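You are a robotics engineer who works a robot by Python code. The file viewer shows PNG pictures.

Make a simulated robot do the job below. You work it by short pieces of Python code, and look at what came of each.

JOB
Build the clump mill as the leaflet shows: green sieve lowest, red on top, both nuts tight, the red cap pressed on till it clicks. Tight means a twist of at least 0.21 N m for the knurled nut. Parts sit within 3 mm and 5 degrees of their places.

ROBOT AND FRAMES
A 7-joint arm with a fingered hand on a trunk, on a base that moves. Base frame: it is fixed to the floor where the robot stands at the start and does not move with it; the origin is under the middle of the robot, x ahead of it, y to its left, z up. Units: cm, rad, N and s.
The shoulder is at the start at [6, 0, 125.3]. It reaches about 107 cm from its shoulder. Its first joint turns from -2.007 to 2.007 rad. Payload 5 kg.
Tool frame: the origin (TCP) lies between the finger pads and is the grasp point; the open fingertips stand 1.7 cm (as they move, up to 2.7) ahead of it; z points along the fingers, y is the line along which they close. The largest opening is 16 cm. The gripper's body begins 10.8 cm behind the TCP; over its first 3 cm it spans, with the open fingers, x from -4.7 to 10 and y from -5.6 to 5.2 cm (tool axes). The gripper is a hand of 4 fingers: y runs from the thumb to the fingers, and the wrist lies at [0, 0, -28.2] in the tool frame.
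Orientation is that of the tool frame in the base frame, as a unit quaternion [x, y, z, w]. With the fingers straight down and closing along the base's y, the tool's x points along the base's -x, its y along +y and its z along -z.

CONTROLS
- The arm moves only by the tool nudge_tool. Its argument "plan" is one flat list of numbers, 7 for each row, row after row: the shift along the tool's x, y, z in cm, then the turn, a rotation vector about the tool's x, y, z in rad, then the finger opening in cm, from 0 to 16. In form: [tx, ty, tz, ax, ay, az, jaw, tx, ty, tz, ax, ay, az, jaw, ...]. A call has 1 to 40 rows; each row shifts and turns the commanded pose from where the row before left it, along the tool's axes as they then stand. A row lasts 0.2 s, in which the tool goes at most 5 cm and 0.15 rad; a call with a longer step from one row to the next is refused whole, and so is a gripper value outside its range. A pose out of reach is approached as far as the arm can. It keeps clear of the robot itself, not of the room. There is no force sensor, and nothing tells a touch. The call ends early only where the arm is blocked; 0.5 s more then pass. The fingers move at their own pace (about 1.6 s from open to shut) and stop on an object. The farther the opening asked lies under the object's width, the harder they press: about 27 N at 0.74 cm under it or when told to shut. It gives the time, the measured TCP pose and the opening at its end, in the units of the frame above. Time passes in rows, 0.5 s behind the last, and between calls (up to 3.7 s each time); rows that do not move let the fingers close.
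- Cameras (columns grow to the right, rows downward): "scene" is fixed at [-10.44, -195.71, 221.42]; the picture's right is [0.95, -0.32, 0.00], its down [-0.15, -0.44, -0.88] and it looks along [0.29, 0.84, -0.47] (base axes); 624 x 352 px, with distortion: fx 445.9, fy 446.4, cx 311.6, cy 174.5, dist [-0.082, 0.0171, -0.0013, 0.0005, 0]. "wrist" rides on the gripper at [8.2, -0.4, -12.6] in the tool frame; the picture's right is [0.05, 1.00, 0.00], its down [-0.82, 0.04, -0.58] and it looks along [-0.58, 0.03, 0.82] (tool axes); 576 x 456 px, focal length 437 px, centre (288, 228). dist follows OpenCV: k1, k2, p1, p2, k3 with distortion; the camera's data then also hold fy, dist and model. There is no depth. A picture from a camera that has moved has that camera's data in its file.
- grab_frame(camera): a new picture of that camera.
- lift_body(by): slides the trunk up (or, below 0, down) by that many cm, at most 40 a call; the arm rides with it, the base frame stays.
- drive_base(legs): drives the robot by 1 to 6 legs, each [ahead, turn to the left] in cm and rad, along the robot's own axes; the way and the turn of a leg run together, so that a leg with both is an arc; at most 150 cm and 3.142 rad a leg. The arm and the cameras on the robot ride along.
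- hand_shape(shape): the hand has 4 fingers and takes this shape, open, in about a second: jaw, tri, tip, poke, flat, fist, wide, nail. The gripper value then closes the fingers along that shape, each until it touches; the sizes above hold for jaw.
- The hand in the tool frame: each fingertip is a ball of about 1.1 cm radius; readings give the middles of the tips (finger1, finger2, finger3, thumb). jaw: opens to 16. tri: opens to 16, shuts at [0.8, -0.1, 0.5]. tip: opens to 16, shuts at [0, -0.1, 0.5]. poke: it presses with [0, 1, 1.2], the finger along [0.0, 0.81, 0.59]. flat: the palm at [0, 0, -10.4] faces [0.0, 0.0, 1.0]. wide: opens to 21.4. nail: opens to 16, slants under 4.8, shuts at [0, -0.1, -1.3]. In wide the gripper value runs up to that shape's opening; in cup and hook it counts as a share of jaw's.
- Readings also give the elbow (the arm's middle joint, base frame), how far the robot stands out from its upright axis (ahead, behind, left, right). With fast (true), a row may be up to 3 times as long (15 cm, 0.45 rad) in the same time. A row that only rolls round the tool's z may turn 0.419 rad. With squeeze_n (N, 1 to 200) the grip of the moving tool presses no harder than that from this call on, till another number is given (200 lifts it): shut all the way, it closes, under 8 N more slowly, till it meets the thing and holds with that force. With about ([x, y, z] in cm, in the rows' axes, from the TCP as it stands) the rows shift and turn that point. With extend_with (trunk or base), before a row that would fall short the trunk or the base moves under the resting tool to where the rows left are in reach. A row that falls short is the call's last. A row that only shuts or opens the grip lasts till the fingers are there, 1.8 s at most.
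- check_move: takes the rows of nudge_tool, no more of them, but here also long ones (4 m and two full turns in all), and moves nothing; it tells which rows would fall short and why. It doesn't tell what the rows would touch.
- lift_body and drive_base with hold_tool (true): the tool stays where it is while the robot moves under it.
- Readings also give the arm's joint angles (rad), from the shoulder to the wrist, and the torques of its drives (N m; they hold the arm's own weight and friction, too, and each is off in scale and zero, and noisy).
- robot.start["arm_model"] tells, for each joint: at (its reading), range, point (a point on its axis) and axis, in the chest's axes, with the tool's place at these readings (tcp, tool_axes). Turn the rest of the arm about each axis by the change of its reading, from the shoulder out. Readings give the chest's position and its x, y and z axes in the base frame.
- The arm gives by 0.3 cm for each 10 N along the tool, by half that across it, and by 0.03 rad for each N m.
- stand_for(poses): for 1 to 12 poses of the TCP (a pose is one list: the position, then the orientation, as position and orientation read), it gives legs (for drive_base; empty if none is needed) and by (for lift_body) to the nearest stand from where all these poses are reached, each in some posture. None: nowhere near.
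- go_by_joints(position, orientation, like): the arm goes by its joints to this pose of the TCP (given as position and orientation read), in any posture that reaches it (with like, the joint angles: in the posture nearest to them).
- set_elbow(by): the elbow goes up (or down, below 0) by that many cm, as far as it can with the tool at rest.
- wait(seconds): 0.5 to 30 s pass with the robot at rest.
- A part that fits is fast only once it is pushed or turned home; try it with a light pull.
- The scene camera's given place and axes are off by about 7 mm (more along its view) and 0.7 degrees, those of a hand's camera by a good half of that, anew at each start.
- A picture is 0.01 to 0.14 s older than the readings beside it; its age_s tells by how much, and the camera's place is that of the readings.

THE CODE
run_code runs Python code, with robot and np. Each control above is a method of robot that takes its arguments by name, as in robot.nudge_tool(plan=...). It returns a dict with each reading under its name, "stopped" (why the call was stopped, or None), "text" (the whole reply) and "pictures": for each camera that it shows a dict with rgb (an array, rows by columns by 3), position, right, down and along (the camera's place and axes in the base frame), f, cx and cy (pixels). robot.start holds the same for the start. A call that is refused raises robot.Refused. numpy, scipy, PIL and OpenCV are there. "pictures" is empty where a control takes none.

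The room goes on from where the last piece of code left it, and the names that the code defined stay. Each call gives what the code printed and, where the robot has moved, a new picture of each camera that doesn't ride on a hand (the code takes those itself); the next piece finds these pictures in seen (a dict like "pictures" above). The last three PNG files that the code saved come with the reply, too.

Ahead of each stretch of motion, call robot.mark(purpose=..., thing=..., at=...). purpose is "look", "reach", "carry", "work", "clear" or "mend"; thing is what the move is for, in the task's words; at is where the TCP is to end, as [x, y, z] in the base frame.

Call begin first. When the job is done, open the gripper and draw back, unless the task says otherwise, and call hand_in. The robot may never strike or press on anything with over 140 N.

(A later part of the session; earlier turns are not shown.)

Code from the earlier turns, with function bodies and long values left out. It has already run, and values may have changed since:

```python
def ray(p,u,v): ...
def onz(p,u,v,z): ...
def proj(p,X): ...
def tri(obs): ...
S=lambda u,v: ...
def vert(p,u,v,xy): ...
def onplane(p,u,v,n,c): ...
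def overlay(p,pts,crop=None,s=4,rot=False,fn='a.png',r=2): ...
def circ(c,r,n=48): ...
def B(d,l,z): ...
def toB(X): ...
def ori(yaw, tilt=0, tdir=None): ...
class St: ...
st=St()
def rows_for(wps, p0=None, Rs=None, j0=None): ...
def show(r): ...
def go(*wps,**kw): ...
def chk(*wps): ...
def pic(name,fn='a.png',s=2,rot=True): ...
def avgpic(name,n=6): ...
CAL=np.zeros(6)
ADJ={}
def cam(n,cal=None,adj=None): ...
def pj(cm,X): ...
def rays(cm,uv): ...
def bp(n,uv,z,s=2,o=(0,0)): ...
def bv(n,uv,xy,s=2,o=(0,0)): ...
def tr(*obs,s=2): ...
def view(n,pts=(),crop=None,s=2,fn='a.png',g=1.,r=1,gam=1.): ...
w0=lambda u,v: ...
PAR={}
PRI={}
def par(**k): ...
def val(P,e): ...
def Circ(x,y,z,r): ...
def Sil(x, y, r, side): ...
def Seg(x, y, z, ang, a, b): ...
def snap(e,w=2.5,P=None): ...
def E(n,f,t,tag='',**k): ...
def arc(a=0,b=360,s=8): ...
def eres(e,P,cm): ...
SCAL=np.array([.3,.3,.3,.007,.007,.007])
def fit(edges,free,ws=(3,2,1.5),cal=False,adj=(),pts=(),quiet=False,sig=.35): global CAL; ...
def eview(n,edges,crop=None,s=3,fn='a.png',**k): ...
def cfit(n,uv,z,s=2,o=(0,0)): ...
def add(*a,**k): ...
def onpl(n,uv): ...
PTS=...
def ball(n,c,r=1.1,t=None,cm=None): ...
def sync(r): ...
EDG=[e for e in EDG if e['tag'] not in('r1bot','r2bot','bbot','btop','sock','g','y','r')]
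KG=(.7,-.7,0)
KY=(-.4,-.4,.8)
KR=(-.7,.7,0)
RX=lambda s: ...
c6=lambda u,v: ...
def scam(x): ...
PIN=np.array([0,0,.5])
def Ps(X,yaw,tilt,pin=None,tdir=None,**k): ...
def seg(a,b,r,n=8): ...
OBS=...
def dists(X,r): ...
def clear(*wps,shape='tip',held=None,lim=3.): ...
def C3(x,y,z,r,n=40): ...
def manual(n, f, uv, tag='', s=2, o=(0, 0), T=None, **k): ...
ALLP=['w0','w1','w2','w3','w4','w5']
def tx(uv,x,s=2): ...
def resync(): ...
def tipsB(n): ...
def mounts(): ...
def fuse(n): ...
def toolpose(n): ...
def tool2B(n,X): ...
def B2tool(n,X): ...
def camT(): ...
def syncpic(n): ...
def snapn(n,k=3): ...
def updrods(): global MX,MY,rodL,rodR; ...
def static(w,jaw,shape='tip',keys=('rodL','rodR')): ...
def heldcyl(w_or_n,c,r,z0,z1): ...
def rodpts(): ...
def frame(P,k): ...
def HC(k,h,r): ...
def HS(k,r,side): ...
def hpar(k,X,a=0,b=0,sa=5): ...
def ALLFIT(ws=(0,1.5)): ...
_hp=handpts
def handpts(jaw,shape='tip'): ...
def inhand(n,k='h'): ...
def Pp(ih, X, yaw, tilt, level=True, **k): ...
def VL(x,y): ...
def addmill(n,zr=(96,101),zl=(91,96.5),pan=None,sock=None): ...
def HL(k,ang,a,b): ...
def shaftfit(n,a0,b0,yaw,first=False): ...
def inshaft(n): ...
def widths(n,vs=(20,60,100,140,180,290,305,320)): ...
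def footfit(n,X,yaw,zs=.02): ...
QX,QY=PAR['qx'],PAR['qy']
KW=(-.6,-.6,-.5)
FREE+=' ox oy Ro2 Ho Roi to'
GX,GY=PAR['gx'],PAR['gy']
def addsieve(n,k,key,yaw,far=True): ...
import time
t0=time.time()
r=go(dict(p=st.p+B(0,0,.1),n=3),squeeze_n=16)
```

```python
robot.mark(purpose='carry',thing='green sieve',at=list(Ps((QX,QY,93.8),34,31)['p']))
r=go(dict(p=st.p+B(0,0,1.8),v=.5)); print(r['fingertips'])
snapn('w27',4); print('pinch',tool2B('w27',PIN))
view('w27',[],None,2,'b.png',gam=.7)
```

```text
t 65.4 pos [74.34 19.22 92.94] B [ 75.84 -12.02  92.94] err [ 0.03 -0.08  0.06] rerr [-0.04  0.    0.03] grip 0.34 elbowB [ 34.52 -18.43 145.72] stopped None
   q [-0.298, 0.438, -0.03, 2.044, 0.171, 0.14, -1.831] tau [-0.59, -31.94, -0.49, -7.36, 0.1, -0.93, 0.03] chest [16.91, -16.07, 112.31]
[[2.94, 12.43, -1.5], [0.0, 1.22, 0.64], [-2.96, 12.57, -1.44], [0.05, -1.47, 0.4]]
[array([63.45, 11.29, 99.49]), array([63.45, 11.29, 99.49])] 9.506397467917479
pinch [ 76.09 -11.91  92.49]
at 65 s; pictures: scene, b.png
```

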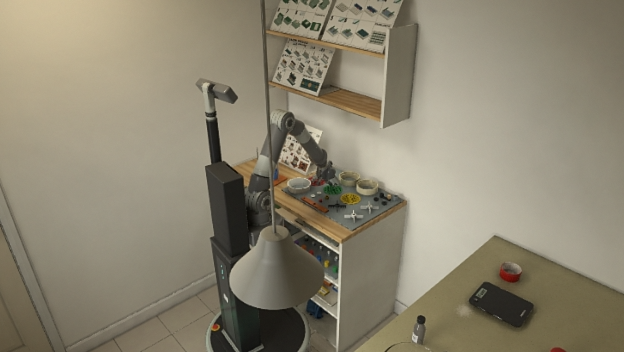

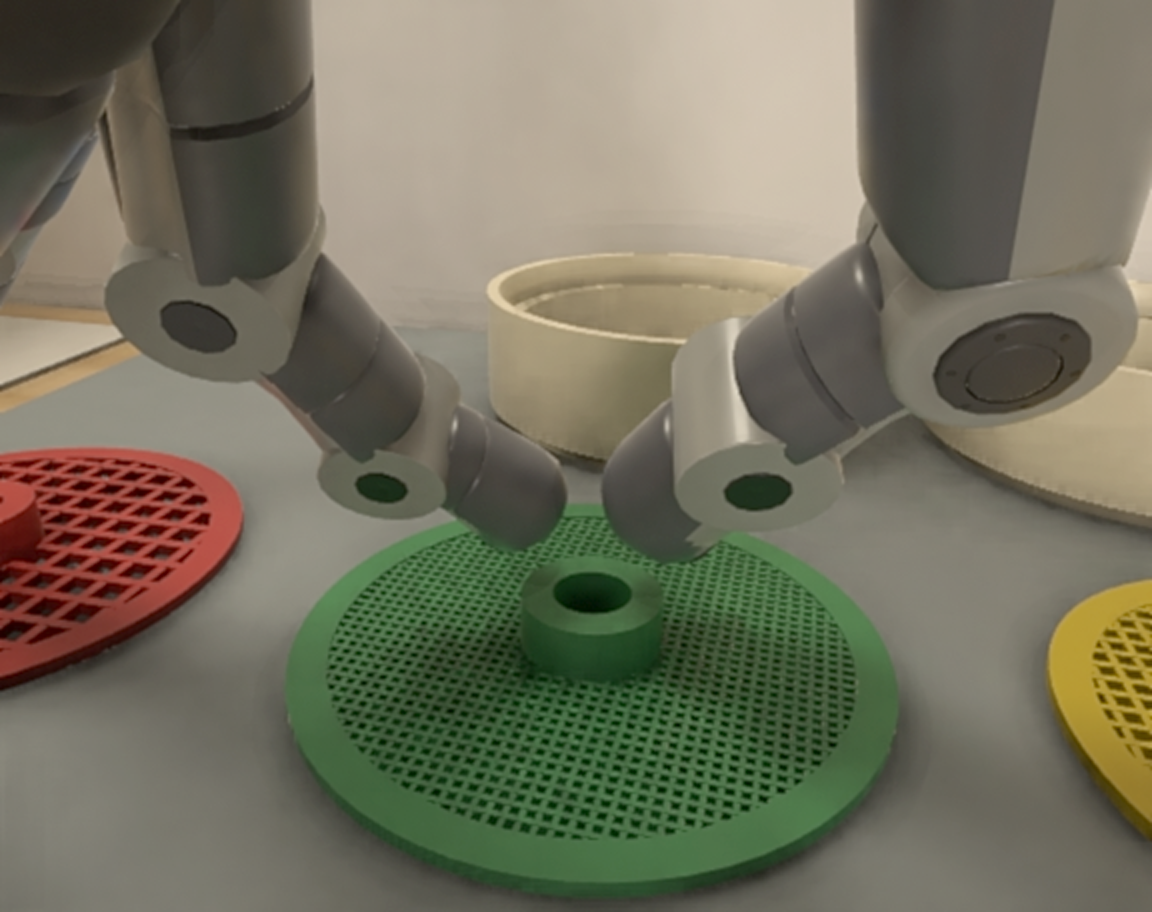

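```python
robot.mark(purpose='mend',thing='green sieve',at=list(Ps((GX,GY,90.5),11,31)['p']))
r=go(dict(p=st.p+B(0,0,1.0),jaw=3,n=1))
r=robot.hand_shape(shape='nail'); show(r); print(r['fingertips']); st.jaw=4.2
r=go(dict(jaw=4.2,n=1)); print(r['fingertips'])
snapn('w28',4); print('pinch',tool2B('w28',PIN),tipsB('w28'))
view('w28',[np.concatenate([ball('w28',c,r_) for c,r_ in zip(tipsB('w28')[[1,3]],(1.1,1.25))])],None,2,'b.png',gam=.7)
```

```text
t 66.1 pos [74.46 19.41 94.  ] B [ 76.02 -11.89  94.  ] err [0.15 0.11 0.12] rerr [-0.14 -0.03  0.  ] grip 2.75 elbowB [ 33.83 -18.74 145.88] stopped None
   q [-0.309, 0.421, -0.042, 2.04, 0.157, 0.166, -1.829] tau [-0.57, -31.86, -0.81, -7.62, 0.17, -0.83, 0.08] chest [16.92, -16.06, 112.31]
t 67.0 pos [74.41 19.39 94.03] B [ 75.97 -11.89  94.03] err [0.1  0.09 0.15] rerr [-0.14 -0.03  0.  ] grip 15.97 elbowB [ 34.   -18.76 146.19] stopped None
   q [-0.311, 0.419, -0.042, 2.04, 0.159, 0.166, -1.829] tau [0.17, -31.13, -0.55, -7.66, 0.19, -0.96, -0.01] chest [16.9, -16.07, 112.32]
[[2.94, 12.43, -1.5], [-0.03, 9.05, 0.65], [-2.96, 12.57, -1.44], [0.01, -8.98, 0.57]]
t 70.1 pos [74.41 19.39 94.02] B [ 75.97 -11.89  94.02] err [0.1  0.09 0.14] rerr [-0.14 -0.03  0.  ] grip 3.98 elbowB [ 34.   -18.76 146.19] stopped None
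   q [-0.311, 0.419, -0.042, 2.04, 0.159, 0.166, -1.829] tau [-0.05, -31.43, -0.33, -7.76, 0.18, -0.88, 0.01] chest [16.9, -16.07, 112.31]
[[2.94, 12.43, -1.5], [-0.02, 2.9, -1.18], [-3.0, 11.92, -1.06], [0.02, -3.42, -1.36]]
[array([ 63.43,  11.34, 100.42]), array([ 63.43,  11.34, 100.42])] 1.1280546925763484
pinch [ 76.17 -11.83  93.52] [[ 70.32  -0.3   93.67]
 [ 74.78  -9.14  94.96]
 [ 75.64   0.22  96.36]
 [ 75.86 -15.37  95.11]]
at 70 s; pictures: scene, b.png
```

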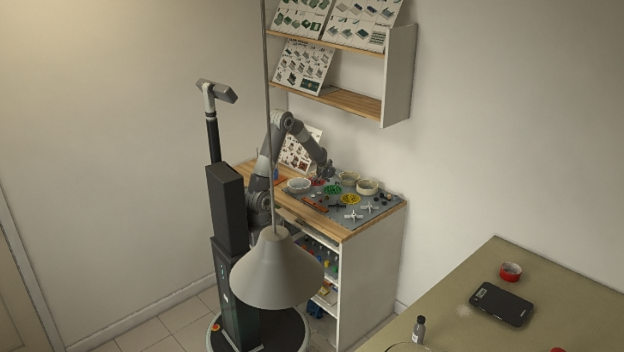

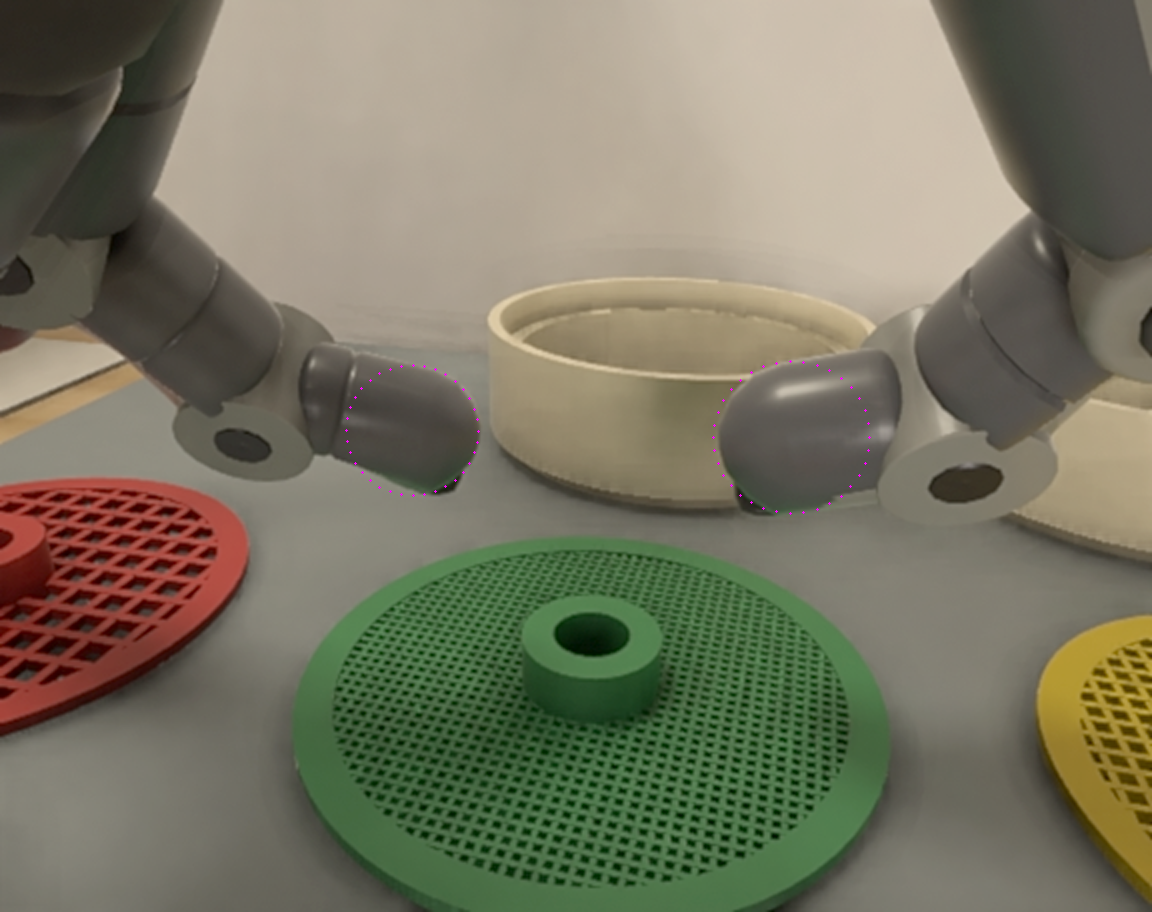

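```python
print('finger',tx([(10,272),(242,445)],1.2),'thumb',tx([(1195,325),(965,483)],1.4))
print('nails',tx([(457,486),(735,500)],.4))
_hp_tip=handpts
def handpts(jaw,shape='tip'):
    if shape!='nail' or jaw>6: return _hp_tip(jaw,'tip' if shape=='nail' else shape)
    h=jaw/2; P=[]; e=(jaw-4)*.3
    a,b,c,d=[0,5.05,-10.4],[0,7.3+e,-5.7],[0,h+3.4,-2.0],[0,h+.95,-1.2]; P+=seg(a,b,1.25)+seg(b,c,1.2)+seg(c,d,1.1,4)
    a,b,c,d=[0,-4.4,-10.4],[0,-7.4-e,-5.4],[0,-h-3.55,-1.8],[0,-h-1.35,-1.36]; P+=seg(a,b,1.45)+seg(b,c,1.4)+seg(c,d,1.3,4)
    for x in(3,-3): P+=seg([x,5.05,-10.4],[x,12.3,-1.25],1.15,16)
    H=_hp(jaw,'jaw'); return np.r_[np.array(P),H[H[:,2]<-11]]
PINN=np.array([0,-.2,0.])
def Pn(X,yaw,tilt=0,**k): return Ps(X,yaw,tilt,pin=PINN,**k)
OBS['redhub']=('v',PAR['rx'],PAR['ry'],90.25,1.43); OBS['red']=('v',PAR['rx'],PAR['ry'],89.22,5.8); OBS['ring1']=('v',PAR['r1x'],PAR['r1y'],93,6.42)
GX,GY=76.1,-11.85
W=[Pn((GX,GY,94.5),-15,15),Pn((GX,GY,92),-41,0,jaw=4.2)]
syncpic('w28'); clear(*W,Pn((GX,GY,89.2),-41,0),shape='nail')
r=go(*W); print(r['fingertips'])
snapn('w29'); view('w29',[C3('gx','gy','zm+ts','Rs'),C3('gx','gy','zm+Hh','Rh',20),C3('rx','ry','zm+ts','Rs'),C3('r1x','r1y','zm+Hr','Rr'),C3('yx','yy','zm+ts','Rs')],gam=.8)
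```

```text
finger [[ 1.2   6.85 -5.77]
 [ 1.2   5.14 -2.31]] thumb [[ 1.4  -7.13 -5.58]
 [ 1.4  -5.7  -2.2 ]]
nails [[ 0.4   2.22 -0.14]
 [ 0.4  -2.69  0.02]]
10 rows, reach 62.5 {'hopper': (1.9, 0), 'ring1': (0.5, 9), 'red': (0.4, 9), 'mat': (0.8, 9)} every row is in reach

t 72.4 pos [74.49 19.6  91.87] B [ 76.13 -11.73  91.87] err [-0.08 -0.07 -0.13] rerr [-0.1   0.13 -0.11] grip 4.16 elbowB [ 41.42 -10.89 138.79] stopped None
   q [-0.581, 0.738, -0.442, 1.492, 0.031, 1.168, -1.237] tau [0.56, -40.47, -4.51, -7.73, 0.29, -0.17, -0.06] chest [16.89, -16.05, 112.32]
[[2.91, 12.5, -1.56], [0.04, 3.03, -1.21], [-3.01, 11.62, -0.71], [0.02, -3.42, -1.36]]
[array([ 66.68,  21.69, 104.45]), array([ 66.68,  21.69, 104.45])] 1.2965983390188434
at 72 s; pictures: scene, a.png
```

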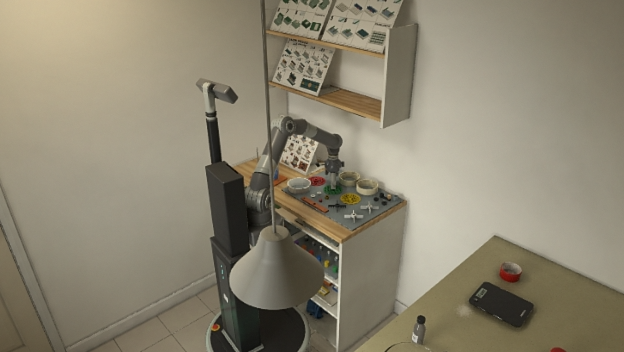

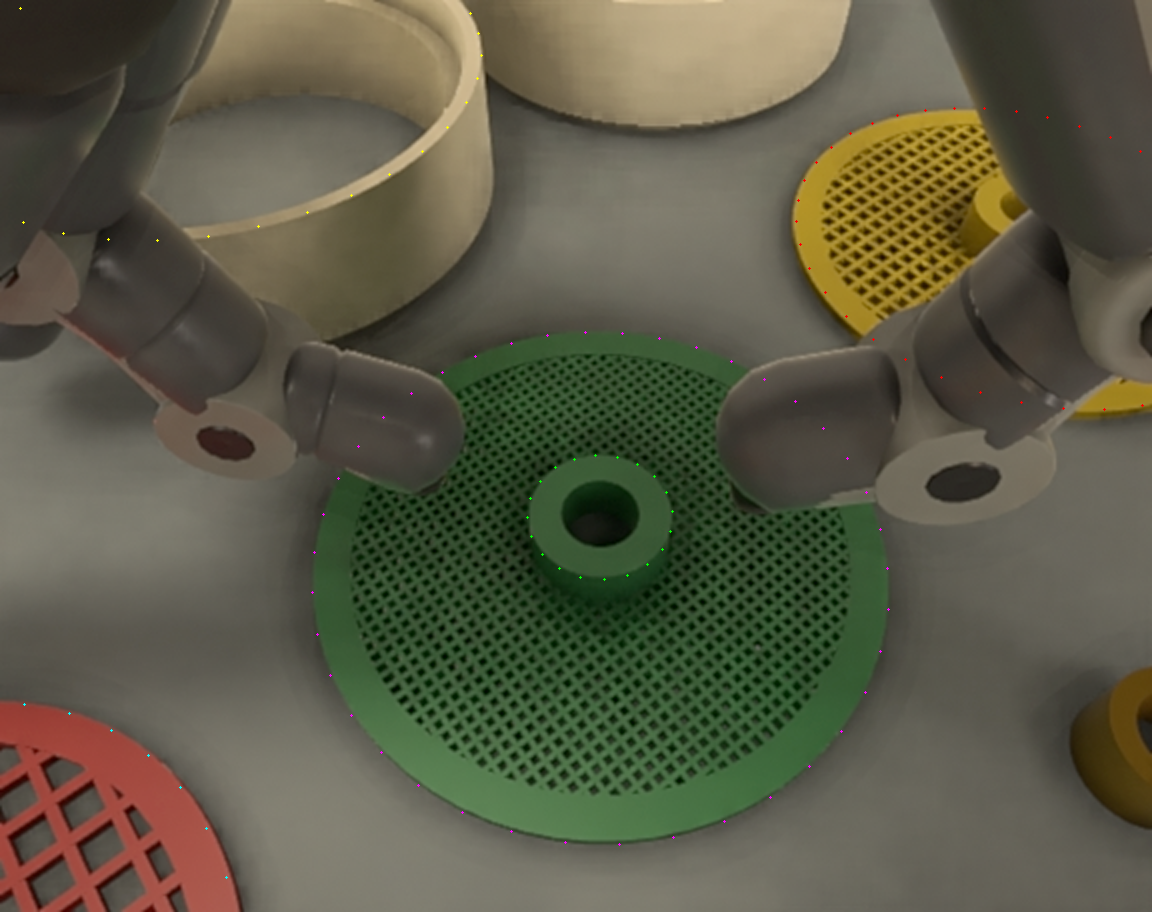

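```python
par(g2x=GX,g2y=GY); FREE+=' g2x g2y'
n0=len(EDG); x,y='g2x','g2y'
add('w29',Circ(x,y,'zm','Rs'),arc(-41+100,-41+260,6),'g',key=KG); add('w29',Circ(x,y,'zm+ts','Rs'),arc(-41-25,-41+25,5),'g',key=KG)
add('w29',Circ(x,y,'zm+Hh','rh'),arc(0,340,20),'hole',key=(.5,.6,.5)); add('w29',Circ(x,y,'zm+Hh','Rh'),arc(-41+120,-41+240,12),'hub',key=(-.5,-.6,-.5))
add('w29',Circ('rx','ry','zm+ts','Rs'),arc(-110,-40,6),'r',key=KR); add('w29',Circ('yx','yy','zm+ts','Rs'),arc(-20,70,6),'y',key=KY)
add('w29',Circ('r1x','r1y','zm+Hr','Rr'),arc(-120,-70,6),'r1top'); add('w29',Circ('r2x','r2y','zm+hf','Rr'),arc(100,190,6),'r2bot',key=(-.6,-.6,-.4))
add('w28',Circ(x,y,'zm+ts','Rs'),arc(-70,95,6),'g',key=KG);add('w28',Circ(x,y,'zm+Hh','rh'),arc(0,340,20),'hole',key=(.5,.6,.5)); add('w28',Circ(x,y,'zm+Hh','Rh'),arc(130,255,12),'hub',key=(-.5,-.7,-.5))
add('w28',Circ('rx','ry','zm+ts','Rs'),arc(-50,0,6),'r',key=KR); add('w28',Circ('yx','yy','zm+ts','Rs'),arc(20,60,6),'y',key=KY); add('w28',Circ('r1x','r1y','zm+Hr','Rr'),arc(-20,80,6),'r1top')
ALLP+=['w28','w29']; fit(EDG[n0:],'g2x g2y',ws=(4,2,1.5),adj=['w28','w29'],quiet=True)
SCAL[:]=[.4,.4,.8,.007,.007,.007]
ALLFIT((0,)); GX,GY=PAR['g2x'],PAR['g2y']; print(GX,GY,ADJ['w29'][:3],PAR['ts'],PAR['Hh'])
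syncpic('w29')
r=go(Pn((GX,GY,PAR['zm']+PAR['ts']+.02),-41,0,v=.8,jaw=4.0)); print(r['fingertips'])
snapn('w30'); print(tool2B('w30',PINN)); view('w30',[C3('g2x','g2y','zm+ts','Rs'),C3('g2x','g2y','zm+Hh','Rh',20)],gam=.8)
```

```text
CAL [-0.14  0.23 -0.74] [ 0.07 -0.21  0.57] {'zm': 89.05, 'zp': 89.21, 'zr': 89.91, 'zrod': 107.24, 'mx': 57.1, 'my': 26.18, 'ma': -80.68, 'hs': 8.6}
76.13268282891218 -12.106184644600543 [-0.02  0.01 -0.04] 0.21552637332918728 1.2495251740268247
t 73.7 pos [74.65 19.25 89.3 ] B [ 76.13 -12.11  89.3 ] err [-0.06 -0.2   0.01] rerr [ 0.47  0.04 -0.11] grip 4.03 elbowB [ 41.89 -10.75 137.64] stopped None
   q [-0.576, 0.77, -0.442, 1.511, 0.086, 1.105, -1.25] tau [0.22, -40.55, -4.33, -7.55, 0.29, -0.17, -0.04] chest [16.91, -16.07, 112.31]
[[2.91, 12.5, -1.56], [-0.05, 2.97, -1.22], [-3.01, 12.56, -1.49], [0.0, -3.32, -1.41]]
[array([ 66.92,  21.23, 101.92]), array([ 66.92,  21.23, 101.92])] 13.815437936565951
[ 76.12 -12.27  89.31]
at 74 s; pictures: scene, a.png
```

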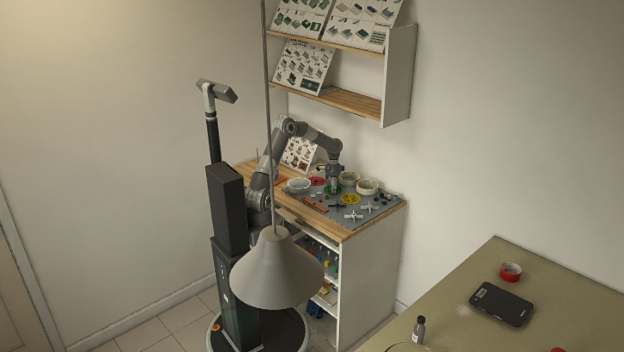

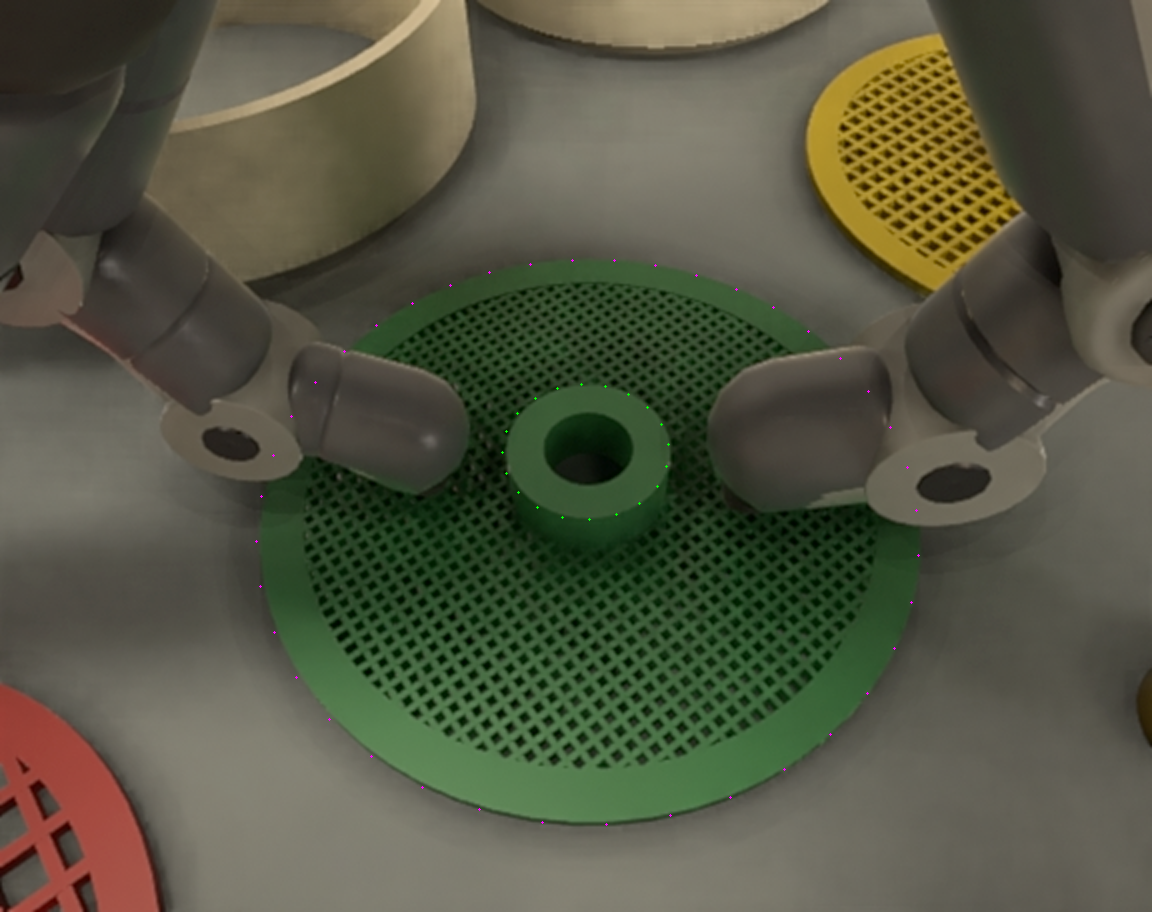

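```python
r=go(dict(p=st.p+B(0,.06,-.08),n=1),dict(jaw=0,n=1),squeeze_n=6); print(r['fingertips'])
robot.mark(purpose='carry',thing='green sieve',at=list(Pn((QX,QY,93),50)['p']))
r=go(dict(p=st.p+B(0,0,2.4),v=.8)); print(r['fingertips'])
snapn('w31'); print(tool2B('w31',PINN)); view('w31',[],gam=.8)
```

```text
t 75.6 pos [74.85 19.38 89.32] B [ 76.37 -12.07  89.32] err [ 0.17 -0.12  0.11] rerr [ 0.45 -0.07 -0.11] grip 2.22 elbowB [ 42.16 -10.38 137.59] stopped None
   q [-0.576, 0.771, -0.442, 1.508, 0.084, 1.107, -1.248] tau [-0.05, -39.76, -4.54, -7.87, 0.18, -0.04, 0.0] chest [16.89, -16.07, 112.31]
[[3.04, 11.26, -0.5], [-0.04, 1.99, -1.27], [-3.01, 11.18, -0.44], [0.0, -2.5, -1.38]]
t 76.7 pos [74.58 19.4  91.72] B [ 76.13 -11.95  91.72] err [-0.1  -0.1   0.11] rerr [ 0.45 -0.07 -0.11] grip 1.75 elbowB [ 41.37 -11.05 138.63] stopped None
   q [-0.579, 0.738, -0.449, 1.501, 0.052, 1.152, -1.251] tau [0.31, -39.33, -4.72, -8.52, 0.09, 0.03, -0.03] chest [16.91, -16.06, 112.31]
[[2.99, 9.7, 0.39], [0.0, 1.92, -1.18], [-3.01, 9.62, 0.34], [-0.03, -2.44, -1.32]]
[array([ 66.74,  21.26, 104.39]), array([ 66.74,  21.26, 104.39])] 8.834882888645224
[ 76.05 -12.14  91.76]
at 77 s; pictures: scene, a.png
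```

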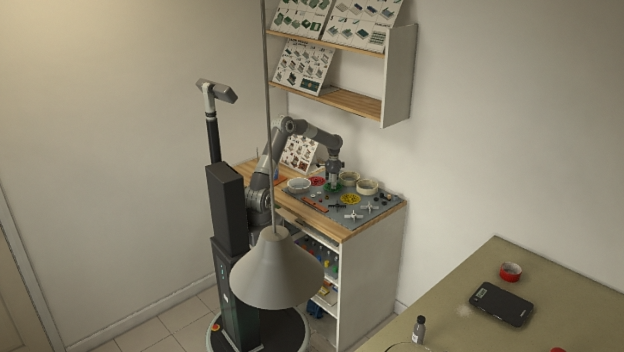

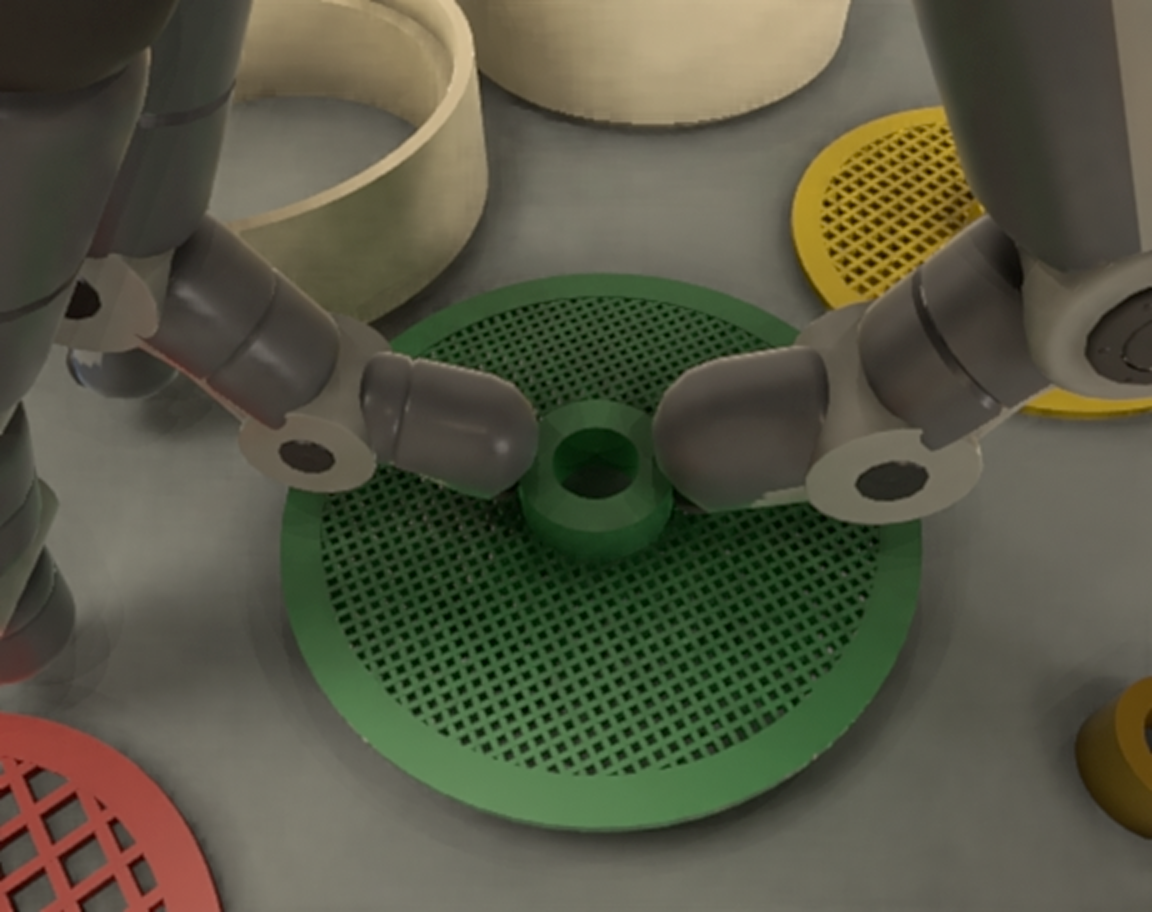

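```python
def sievefit(n,X,yaw,key,a=0,b=0,ws=(8,4,2,1.5)):
    fr=hpar('h',X,a,b)
    HE=[E(n,HC('h','ts*.5','Rs'),arc(yaw+100,yaw+260,5),'near',key=key),E(n,HC('h','ts','Rs'),arc(yaw-28,yaw+28,4),'far',key=key),E(n,HC('h','Hh','rh'),arc(0,340,20),'hole',key=(.5,.6,.5),thr=1.5),E(n,HC('h','Hh','Rh'),arc(yaw+140,yaw+220,10),'hub',key=(-.5,-.6,-.5),thr=1.5)]
    fit(HE,fr,ws=ws); return HE
HE=sievefit('w31',tool2B('w31',[.1,-.3,.4]),-41,KG); eview('w31',HE,(120,120,480,430),3,'a.png',gam=.7)
IH=inhand('w31'); print(IH)
_hp2=handpts
def handpts(jaw,shape='tip'):
    if shape!='nailheld': return _hp2(jaw,shape)
    P=[];h=max(jaw,2.)/2; e=(2*h-2)*.2
    a,b,c,d=[0,5.05,-10.4],[0,6.3+e,-5.7],[0,h+3.2,-2.2],[0,h+.95,-1.2]; P+=seg(a,b,1.25)+seg(b,c,1.2)+seg(c,d,1.1,4)
    a,b,c,d=[0,-4.4,-10.4],[0,-6.7-e,-5.5],[0,-h-3.7,-2.1],[0,-h-1.4,-1.36]; P+=seg(a,b,1.45)+seg(b,c,1.4)+seg(c,d,1.3,4)
    for x in(3,-3): P+=seg([x,5.05,-10.4],[x,7.4,-5.4],1.25)+seg([x,7.4,-5.4],[x,9.2,-1.95],1.2)+seg([x,9.2,-1.95],[x,9.7,.35],1.1,4)
    H=_hp(jaw,'jaw'); return np.r_[np.array(P),H[H[:,2]<-11]]
print('knuckles',tx([(78,298),(307,456)],1.2),tx([(1150,338),(892,480)],1.4))
QX,QY=PAR['qx'],PAR['qy']; OBS['shaft']=('v',QX,QY,110.15,.55)
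for th in(0,15,30,33):
    print(th,[(ps,list(static(Pn((QX,QY,92.8 if th>20 else 100.5),9.3+ps,th),2,'nailheld',('rodL','rodR','shaft')).values())) for ps in(20,30,36,42,48,56)])
```

```text
hx=75.994(0.00) hy=-12.177(0.00) hz=91.024(0.01) ha=-1.024(0.10) hb=0.584(0.09)
w31/near:33/33,0.26 w31/far:15/15,0.06 w31/hole:18/18,0.56 w31/hub:9/9,0.06
(array([ 0.02, -0.27,  0.74]), array([ 0.01,  0.03, -1.  ]))
knuckles [[ 1.2   6.2  -5.37]
 [ 1.2   4.19 -2.08]] [[ 1.4  -6.8  -5.36]
 [ 1.4  -4.67 -2.22]]
0 [(20, [-1.51, 1.5, 0.35]), (30, [-0.35, 2.56, 0.35]), (36, [0.42, 3.24, 0.35]), (42, [1.18, 3.92, 0.35]), (48, [1.95, 4.41, 0.35]), (56, [2.98, 4.62, 0.35])]
15 [(20, [-0.54, 0.34, 0.38]), (30, [0.96, 1.14, 0.38]), (36, [1.86, 1.61, 0.38]), (42, [2.74, 2.14, 0.38]), (48, [3.57, 2.59, 0.38]), (56, [4.63, 2.48, 0.38])]
30 [(20, [0.22, -0.27, 0.45]), (30, [1.36, -0.11, 0.45]), (36, [2.2, 0.05, 0.45]), (42, [3.08, 0.12, 0.45]), (48, [3.98, -0.13, 0.45]), (56, [5.19, -1.0, 0.45])]
33 [(20, [0.25, -0.29, 0.47]), (30, [1.4, -0.29, 0.47]), (36, [2.24, -0.16, 0.47]), (42, [3.13, -0.14, 0.47]), (48, [4.03, -0.21, 0.47]), (56, [5.23, -1.05, 0.47])]
at 77 s; pictures: a.png
```

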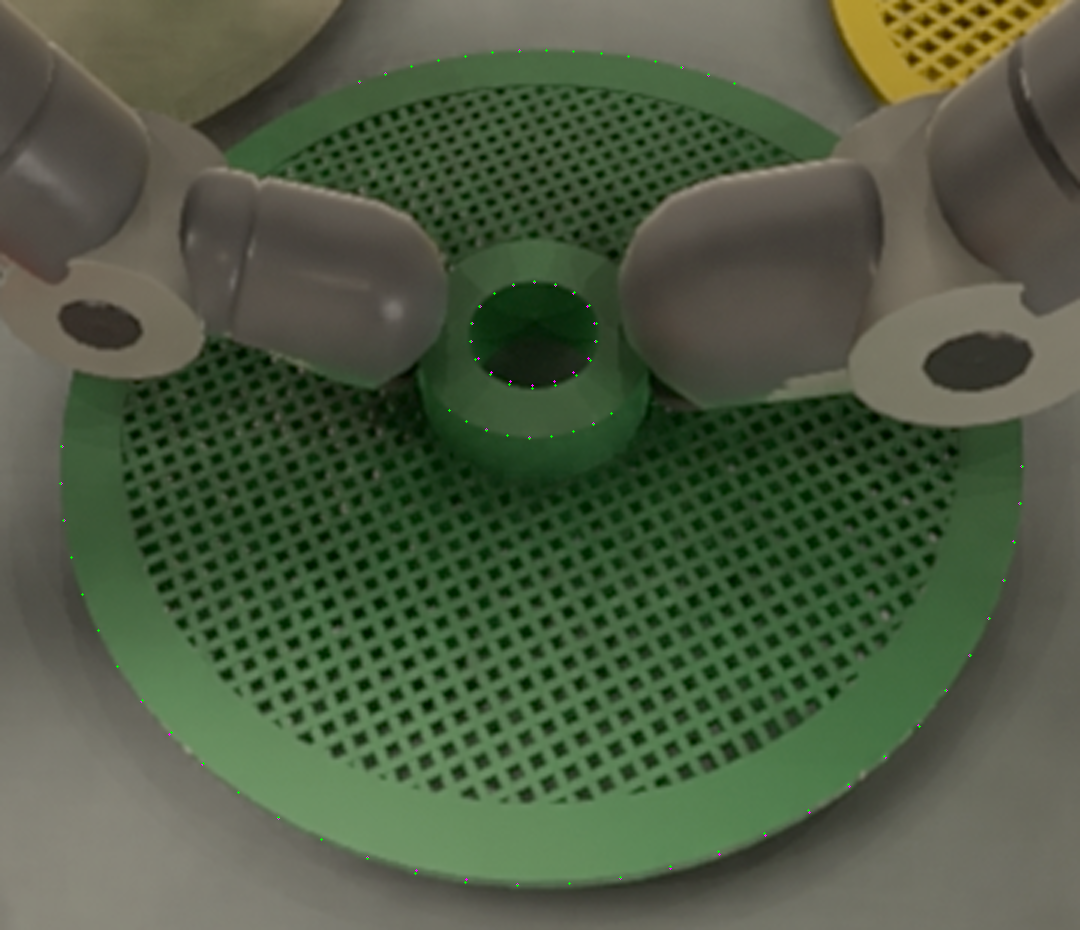

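```python
HP=heldcyl('w31',frame(PAR,'h')[0],5.8,PAR['hz'],PAR['hz']+.3)
syncpic('w31')
YW=52; u=np.array([np.cos(np.radians(YW)),np.sin(np.radians(YW))]); A=np.array([QX,QY])-8.5*u
W=[Pn((GX-.5,GY,95.5),-35,v=2.5),Pn((65,-7,101),0,w=.14),Pn((54,9,112.5),38,w=.14),Pp(IH,(*A,111.6),YW,0)]
clear(*W,shape='nailheld',held=HP)
r=go(*W); print(r['fingertips'])
snapn('w32'); view('w32',[[[QX,QY,z] for z in np.arange(100,110.2,1)],rodpts(),tool2B('w32',HP[:,:3])],gam=.8)
```

```text
15 rows, reach 62.8 {'ring1': (1.3, 0), 'held-ring1': (2.7, 0), 'held-shaft': (2.6, 14)} every row is in reach

t 80.2 pos [ 39.59  38.63 112.43] B [ 51.71  19.64 112.43] err [-0.01  0.    0.08] rerr [-0.32 -0.    0.03] grip 1.74 elbowB [ 26.06  -9.15 147.34] stopped None
   q [-0.99, 0.358, -0.052, 1.482, -0.419, 1.571, -2.126] tau [-0.08, -32.56, -0.55, -9.41, 0.33, -0.01, 0.0] chest [16.91, -16.08, 112.26]
[[3.04, 9.46, 0.4], [0.04, 1.78, -1.09], [-3.02, 9.57, 0.45], [-0.03, -2.44, -1.32]]
[array([ 38.32,  30.73, 124.98]), array([ 38.32,  30.73, 124.98])] 4.0290709775016245
at 80 s; pictures: scene, a.png
```

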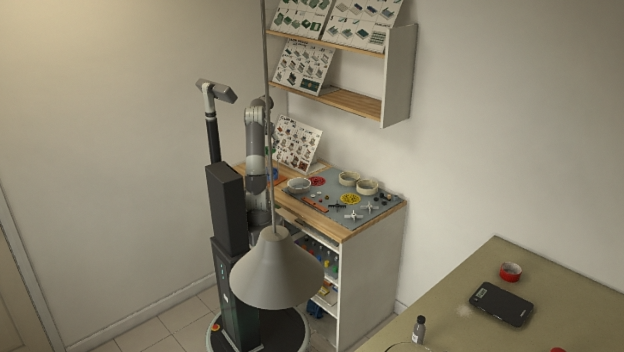

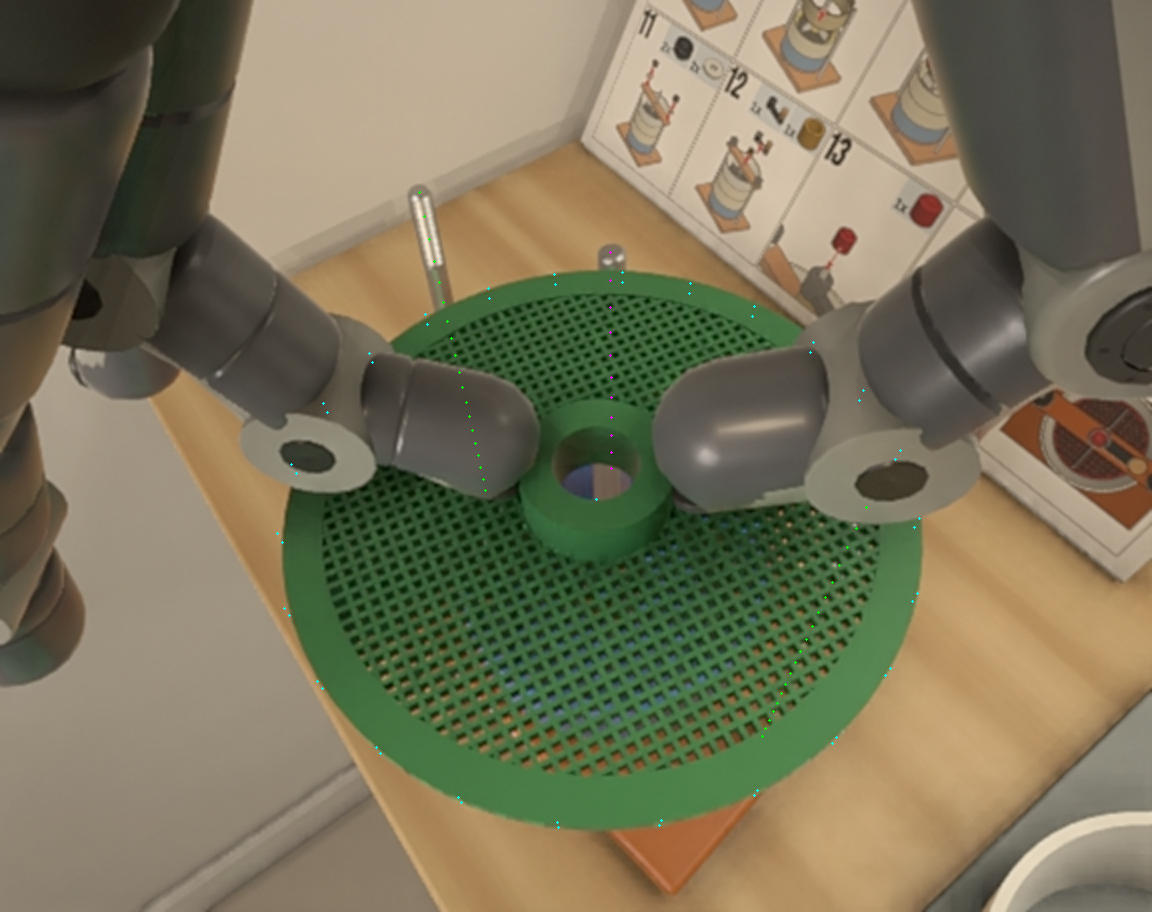

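```python
n0=len(EDG)
for sd in(1,-1): add('w32',Sil(*RX(-1),'rrod',sd),np.arange(102.8,106.8,.4),'rod')
add('w32',Circ(*RX(-1),'zrod','rrod'),arc(0,120,20),'rodtop')
add('w32',Seg('mx','my','zp','ma',('pl','-pw'),('pl',-3.5)),np.linspace(.1,.9,8),'pl');add('w32',Seg('mx','my','zp','ma',('pl','-pw'),(7.5,'-pw')),np.linspace(.1,.9,8),'pl')
add('w32',Circ('ox','oy','zm+Ho','Ro2'),arc(55,100,5),'ot',key=KW)
fit(EDG[n0:],'',ws=(4,2,1.5),adj=['w32']); ALLP.append('w32'); print(ADJ['w32'][:3])
view('w32',[],(285,110,325,145),14,'b.png',gam=1)
par(tx_=QX,ty_=QY,tz_=110.05,rp=(.4,.03))
TE=[E('w21',Sil('tx_','ty_','rp',s),np.arange(109.2,109.9,.1),'ps') for s in(1,-1)]+[E('w21',Circ('tx_','ty_','tz_','rp-.05'),arc(-10,80,15),'pt'),E('w32',Circ('tx_','ty_','tz_','rp-.05'),arc(-10,115,15),'pt')]+[E('w32',Sil('tx_','ty_','rp',s),np.arange(109.6,109.95,.08),'ps') for s in(1,-1)]
fit(TE,'tx_ ty_ tz_ rp',ws=(3,2,1.5)); print(QX,QY)
HE=sievefit('w32',tool2B('w32',IH[0]),YW,KG,ws=(4,2,1.5)); IH=inhand('w32'); print(IH)
```

```text
w32/rod:10/10,0.08 w32/rod:10/10,1.22 w32/rodtop:7/7,0.42 w32/pl:8/8,0.32 w32/pl:8/8,0.06 w32/ot:10/10,0.26
[-0.01 -0.    0.04]
tx_=57.100(0.01) ty_=26.091(0.01) tz_=110.152(0.01) rp=0.323(0.00)
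w21/ps:6/8,0.13 w21/ps:8/8,0.60 w21/pt:7/7,0.24 w32/pt:9/9,0.35 w32/ps:5/5,0.04 w32/ps:5/5,0.77
57.13328777563326 26.1592767739207
hx=51.928(0.00) hy=19.568(0.00) hz=111.560(0.01) ha=0.012(0.10) hb=-0.704(0.12)
w32/near:33/33,0.34 w32/far:15/15,0.10 w32/hole:15/18,0.70 w32/hub:4/9,0.14
(array([-0.02, -0.28,  0.78]), array([ 0.02,  0.04, -1.  ]))
at 80 s; pictures: b.png
```

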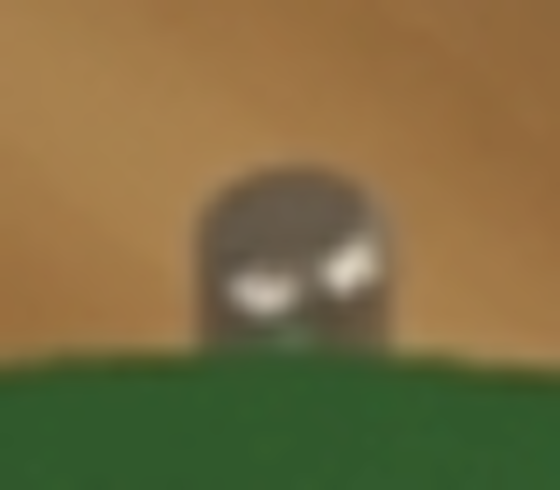

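```python
TX,TY=57.11,26.11; ZT=110.15
syncpic('w32')
r=go(Pp(IH,(TX,TY,111.0),YW,0,v=3,blend=0),Pp(IH,(TX,TY,110.5),YW,0,v=.3,blend=0),Pp(IH,(TX,TY,109.35),YW,0,v=.4))
snapn('w33'); print(tool2B('w33',IH[0])); view('w33',[circ([TX,TY,ZT],.33,12)],(200,130,400,300),5,'a.png',gam=.8)
```

```text
t 82.2 pos [ 41.72  46.63 110.07] B [ 56.85  26.13 110.07] err [ 0.01 -0.14 -0.07] rerr [ 0.39 -0.01 -0.05] grip 1.74 elbowB [ 31.54  -3.39 141.77] stopped None
   q [-0.972, 0.6, -0.031, 1.164, -0.449, 1.665, -2.157] tau [-0.46, -40.2, -0.42, -9.33, 0.39, -0.03, 0.03] chest [16.89, -16.06, 112.26]
[array([ 40.59,  38.67, 122.72]), array([ 40.59,  38.67, 122.72])] 1.6034509015594542
[ 57.05  26.02 109.28]
at 82 s; pictures: scene, a.png
```

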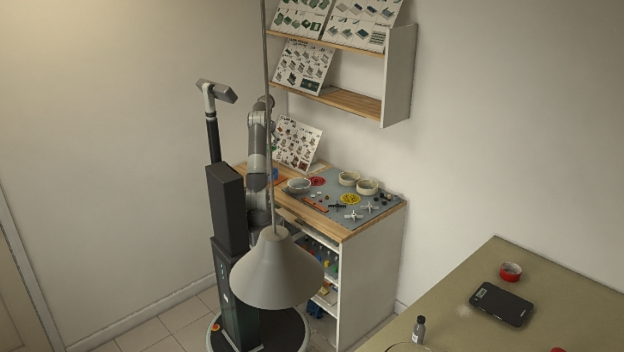

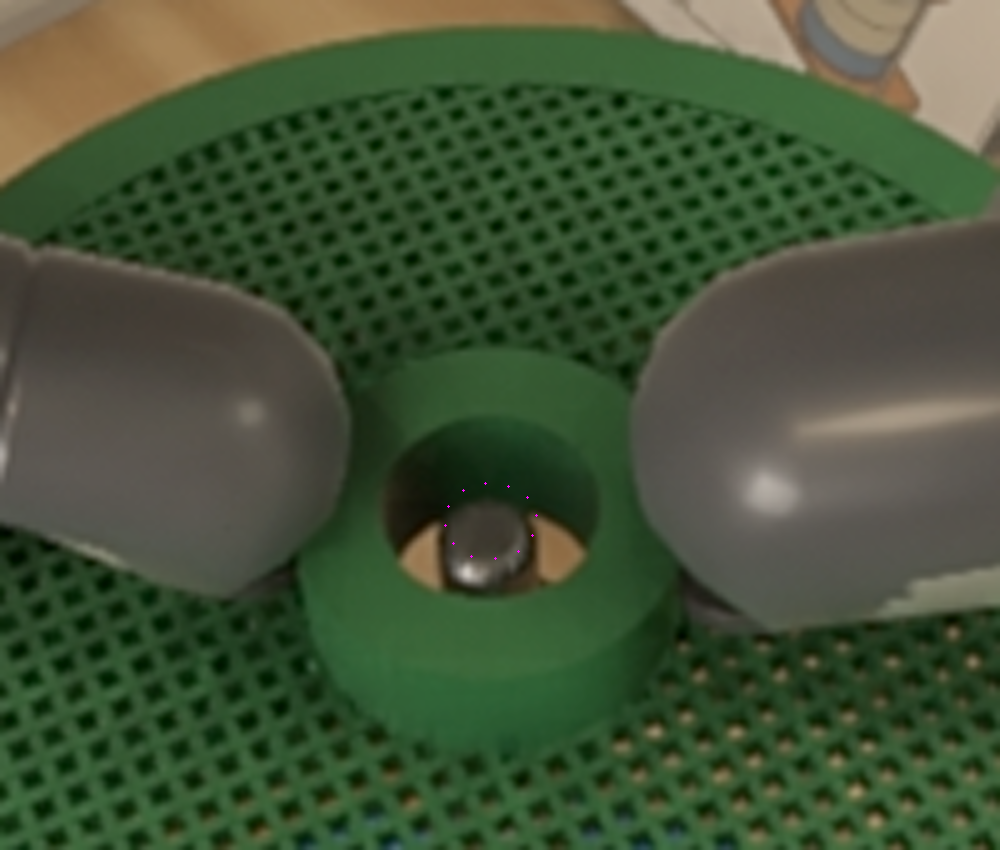

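```python
r=go(Pp(IH,(TX,TY,107.9),YW,0,v=.35))
snapn('w34'); print(tool2B('w34',IH[0])); view('w34',[circ([TX,TY,ZT],.33,12)],(200,130,400,300),5,'a.png',gam=.8)
```

```text
t 83.4 pos [ 41.73  46.85 108.74] B [ 56.95  26.32 108.74] err [0.02 0.08 0.05] rerr [ 0.32  0.08 -0.05] grip 1.74 elbowB [ 31.74  -3.52 141.69] stopped None
   q [-0.97, 0.607, -0.026, 1.19, -0.433, 1.623, -2.138] tau [0.19, -40.21, -0.3, -9.64, 0.32, 0.05, -0.05] chest [16.9, -16.04, 112.26]
[array([ 40.62,  38.81, 121.24]), array([ 40.62,  38.81, 121.24])] 5.026537879710851
[ 57.14  26.17 107.87]
at 83 s; pictures: scene, a.png
```

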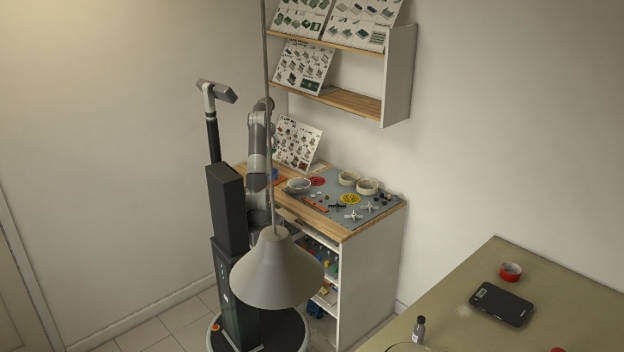

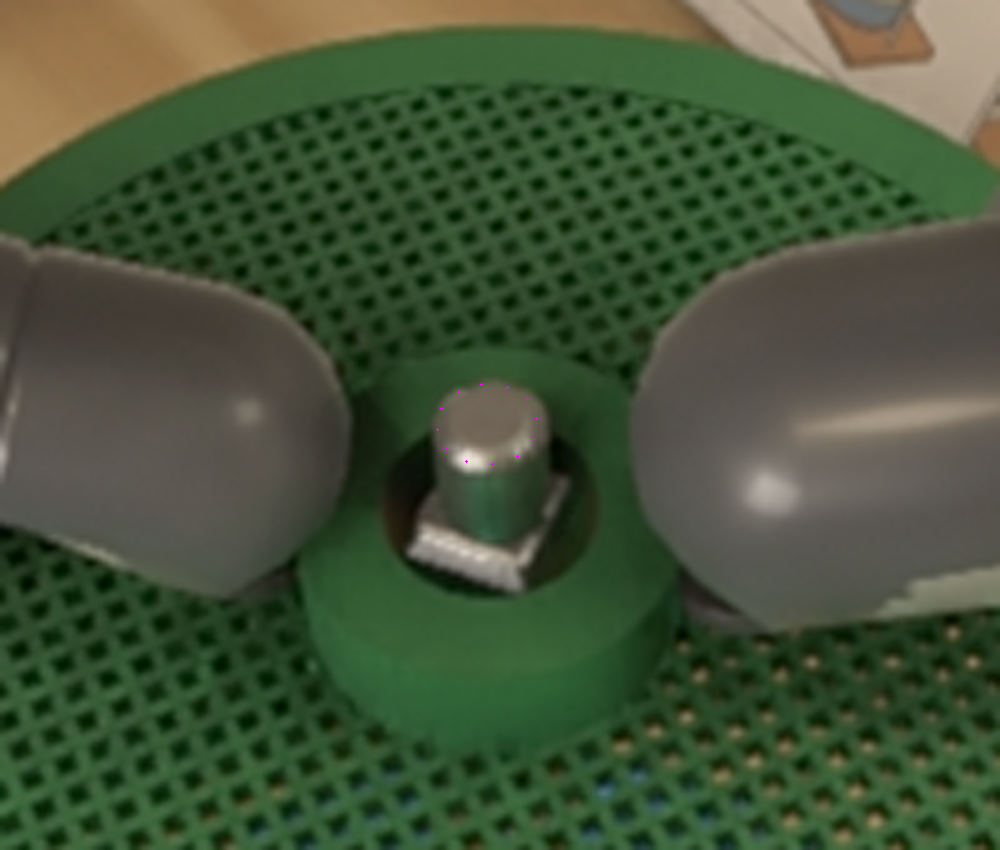

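```python
X=bp('w34',[(409,556),(522,593),(571,482)],108.8,5,(200,130)); print(X,np.degrees(np.arctan2(*(X[1]-X[0])[[1,0]])),np.degrees(np.arctan2(*(X[2]-X[1])[[1,0]])))
r=go(Pp(IH,(TX,TY,99.5),YW,0,v=1.6))
snapn('w35',2); view('w35',[],None,2,'b.png',gam=.8)
robot.mark(purpose='clear',thing='green sieve',at=list(Pn((TX,TY,112),YW)['p']))
r=go(dict(jaw=3.6,n=1),dict(n=2)); print(r['fingertips'])
snapn('w36'); view('w36',[C3('qx','qy','qz+Hb','Rr'),C3('qx','qy','qz+Hb-.7','Rs')],None,2,'a.png',gam=.8)
```

```text
[[ 56.54  26.33 108.8 ]
 [ 56.99  25.6  108.8 ]
 [ 57.84  26.14 108.8 ]] -58.252827671843065 32.63928747342376
t 85.2 pos [ 41.77  46.9  100.18] B [ 57.01  26.35 100.18] err [ 0.06  0.13 -0.11] rerr [ 0.3  -0.08  0.02] grip 1.61 elbowB [ 32.6   -1.96 140.27] stopped None
   q [-0.977, 0.667, -0.035, 1.314, -0.333, 1.395, -2.063] tau [0.1, -41.07, -0.63, -8.75, 0.33, -0.11, -0.02] chest [16.89, -16.06, 112.28]
[array([ 40.73,  38.85, 112.61]), array([ 40.73,  38.85, 112.61])] 2.7145747035412606
t 87.2 pos [ 41.77  46.91 100.2 ] B [ 57.01  26.36 100.2 ] err [ 0.06  0.14 -0.09] rerr [ 0.3  -0.08  0.02] grip 3.64 elbowB [ 32.6   -1.96 140.27] stopped None
   q [-0.977, 0.667, -0.037, 1.314, -0.333, 1.395, -2.063] tau [0.02, -40.79, -0.81, -8.99, 0.31, 0.08, -0.01] chest [16.89, -16.05, 112.28]
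[[2.95, 12.17, -1.23], [0.01, 2.87, -1.17], [-3.0, 12.38, -1.48], [0.03, -3.04, -1.45]]
[array([ 40.73,  38.86, 112.63]), array([ 40.73,  38.86, 112.63])] 2.516180860136452
at 87 s; pictures: scene, b.png, a.png
```

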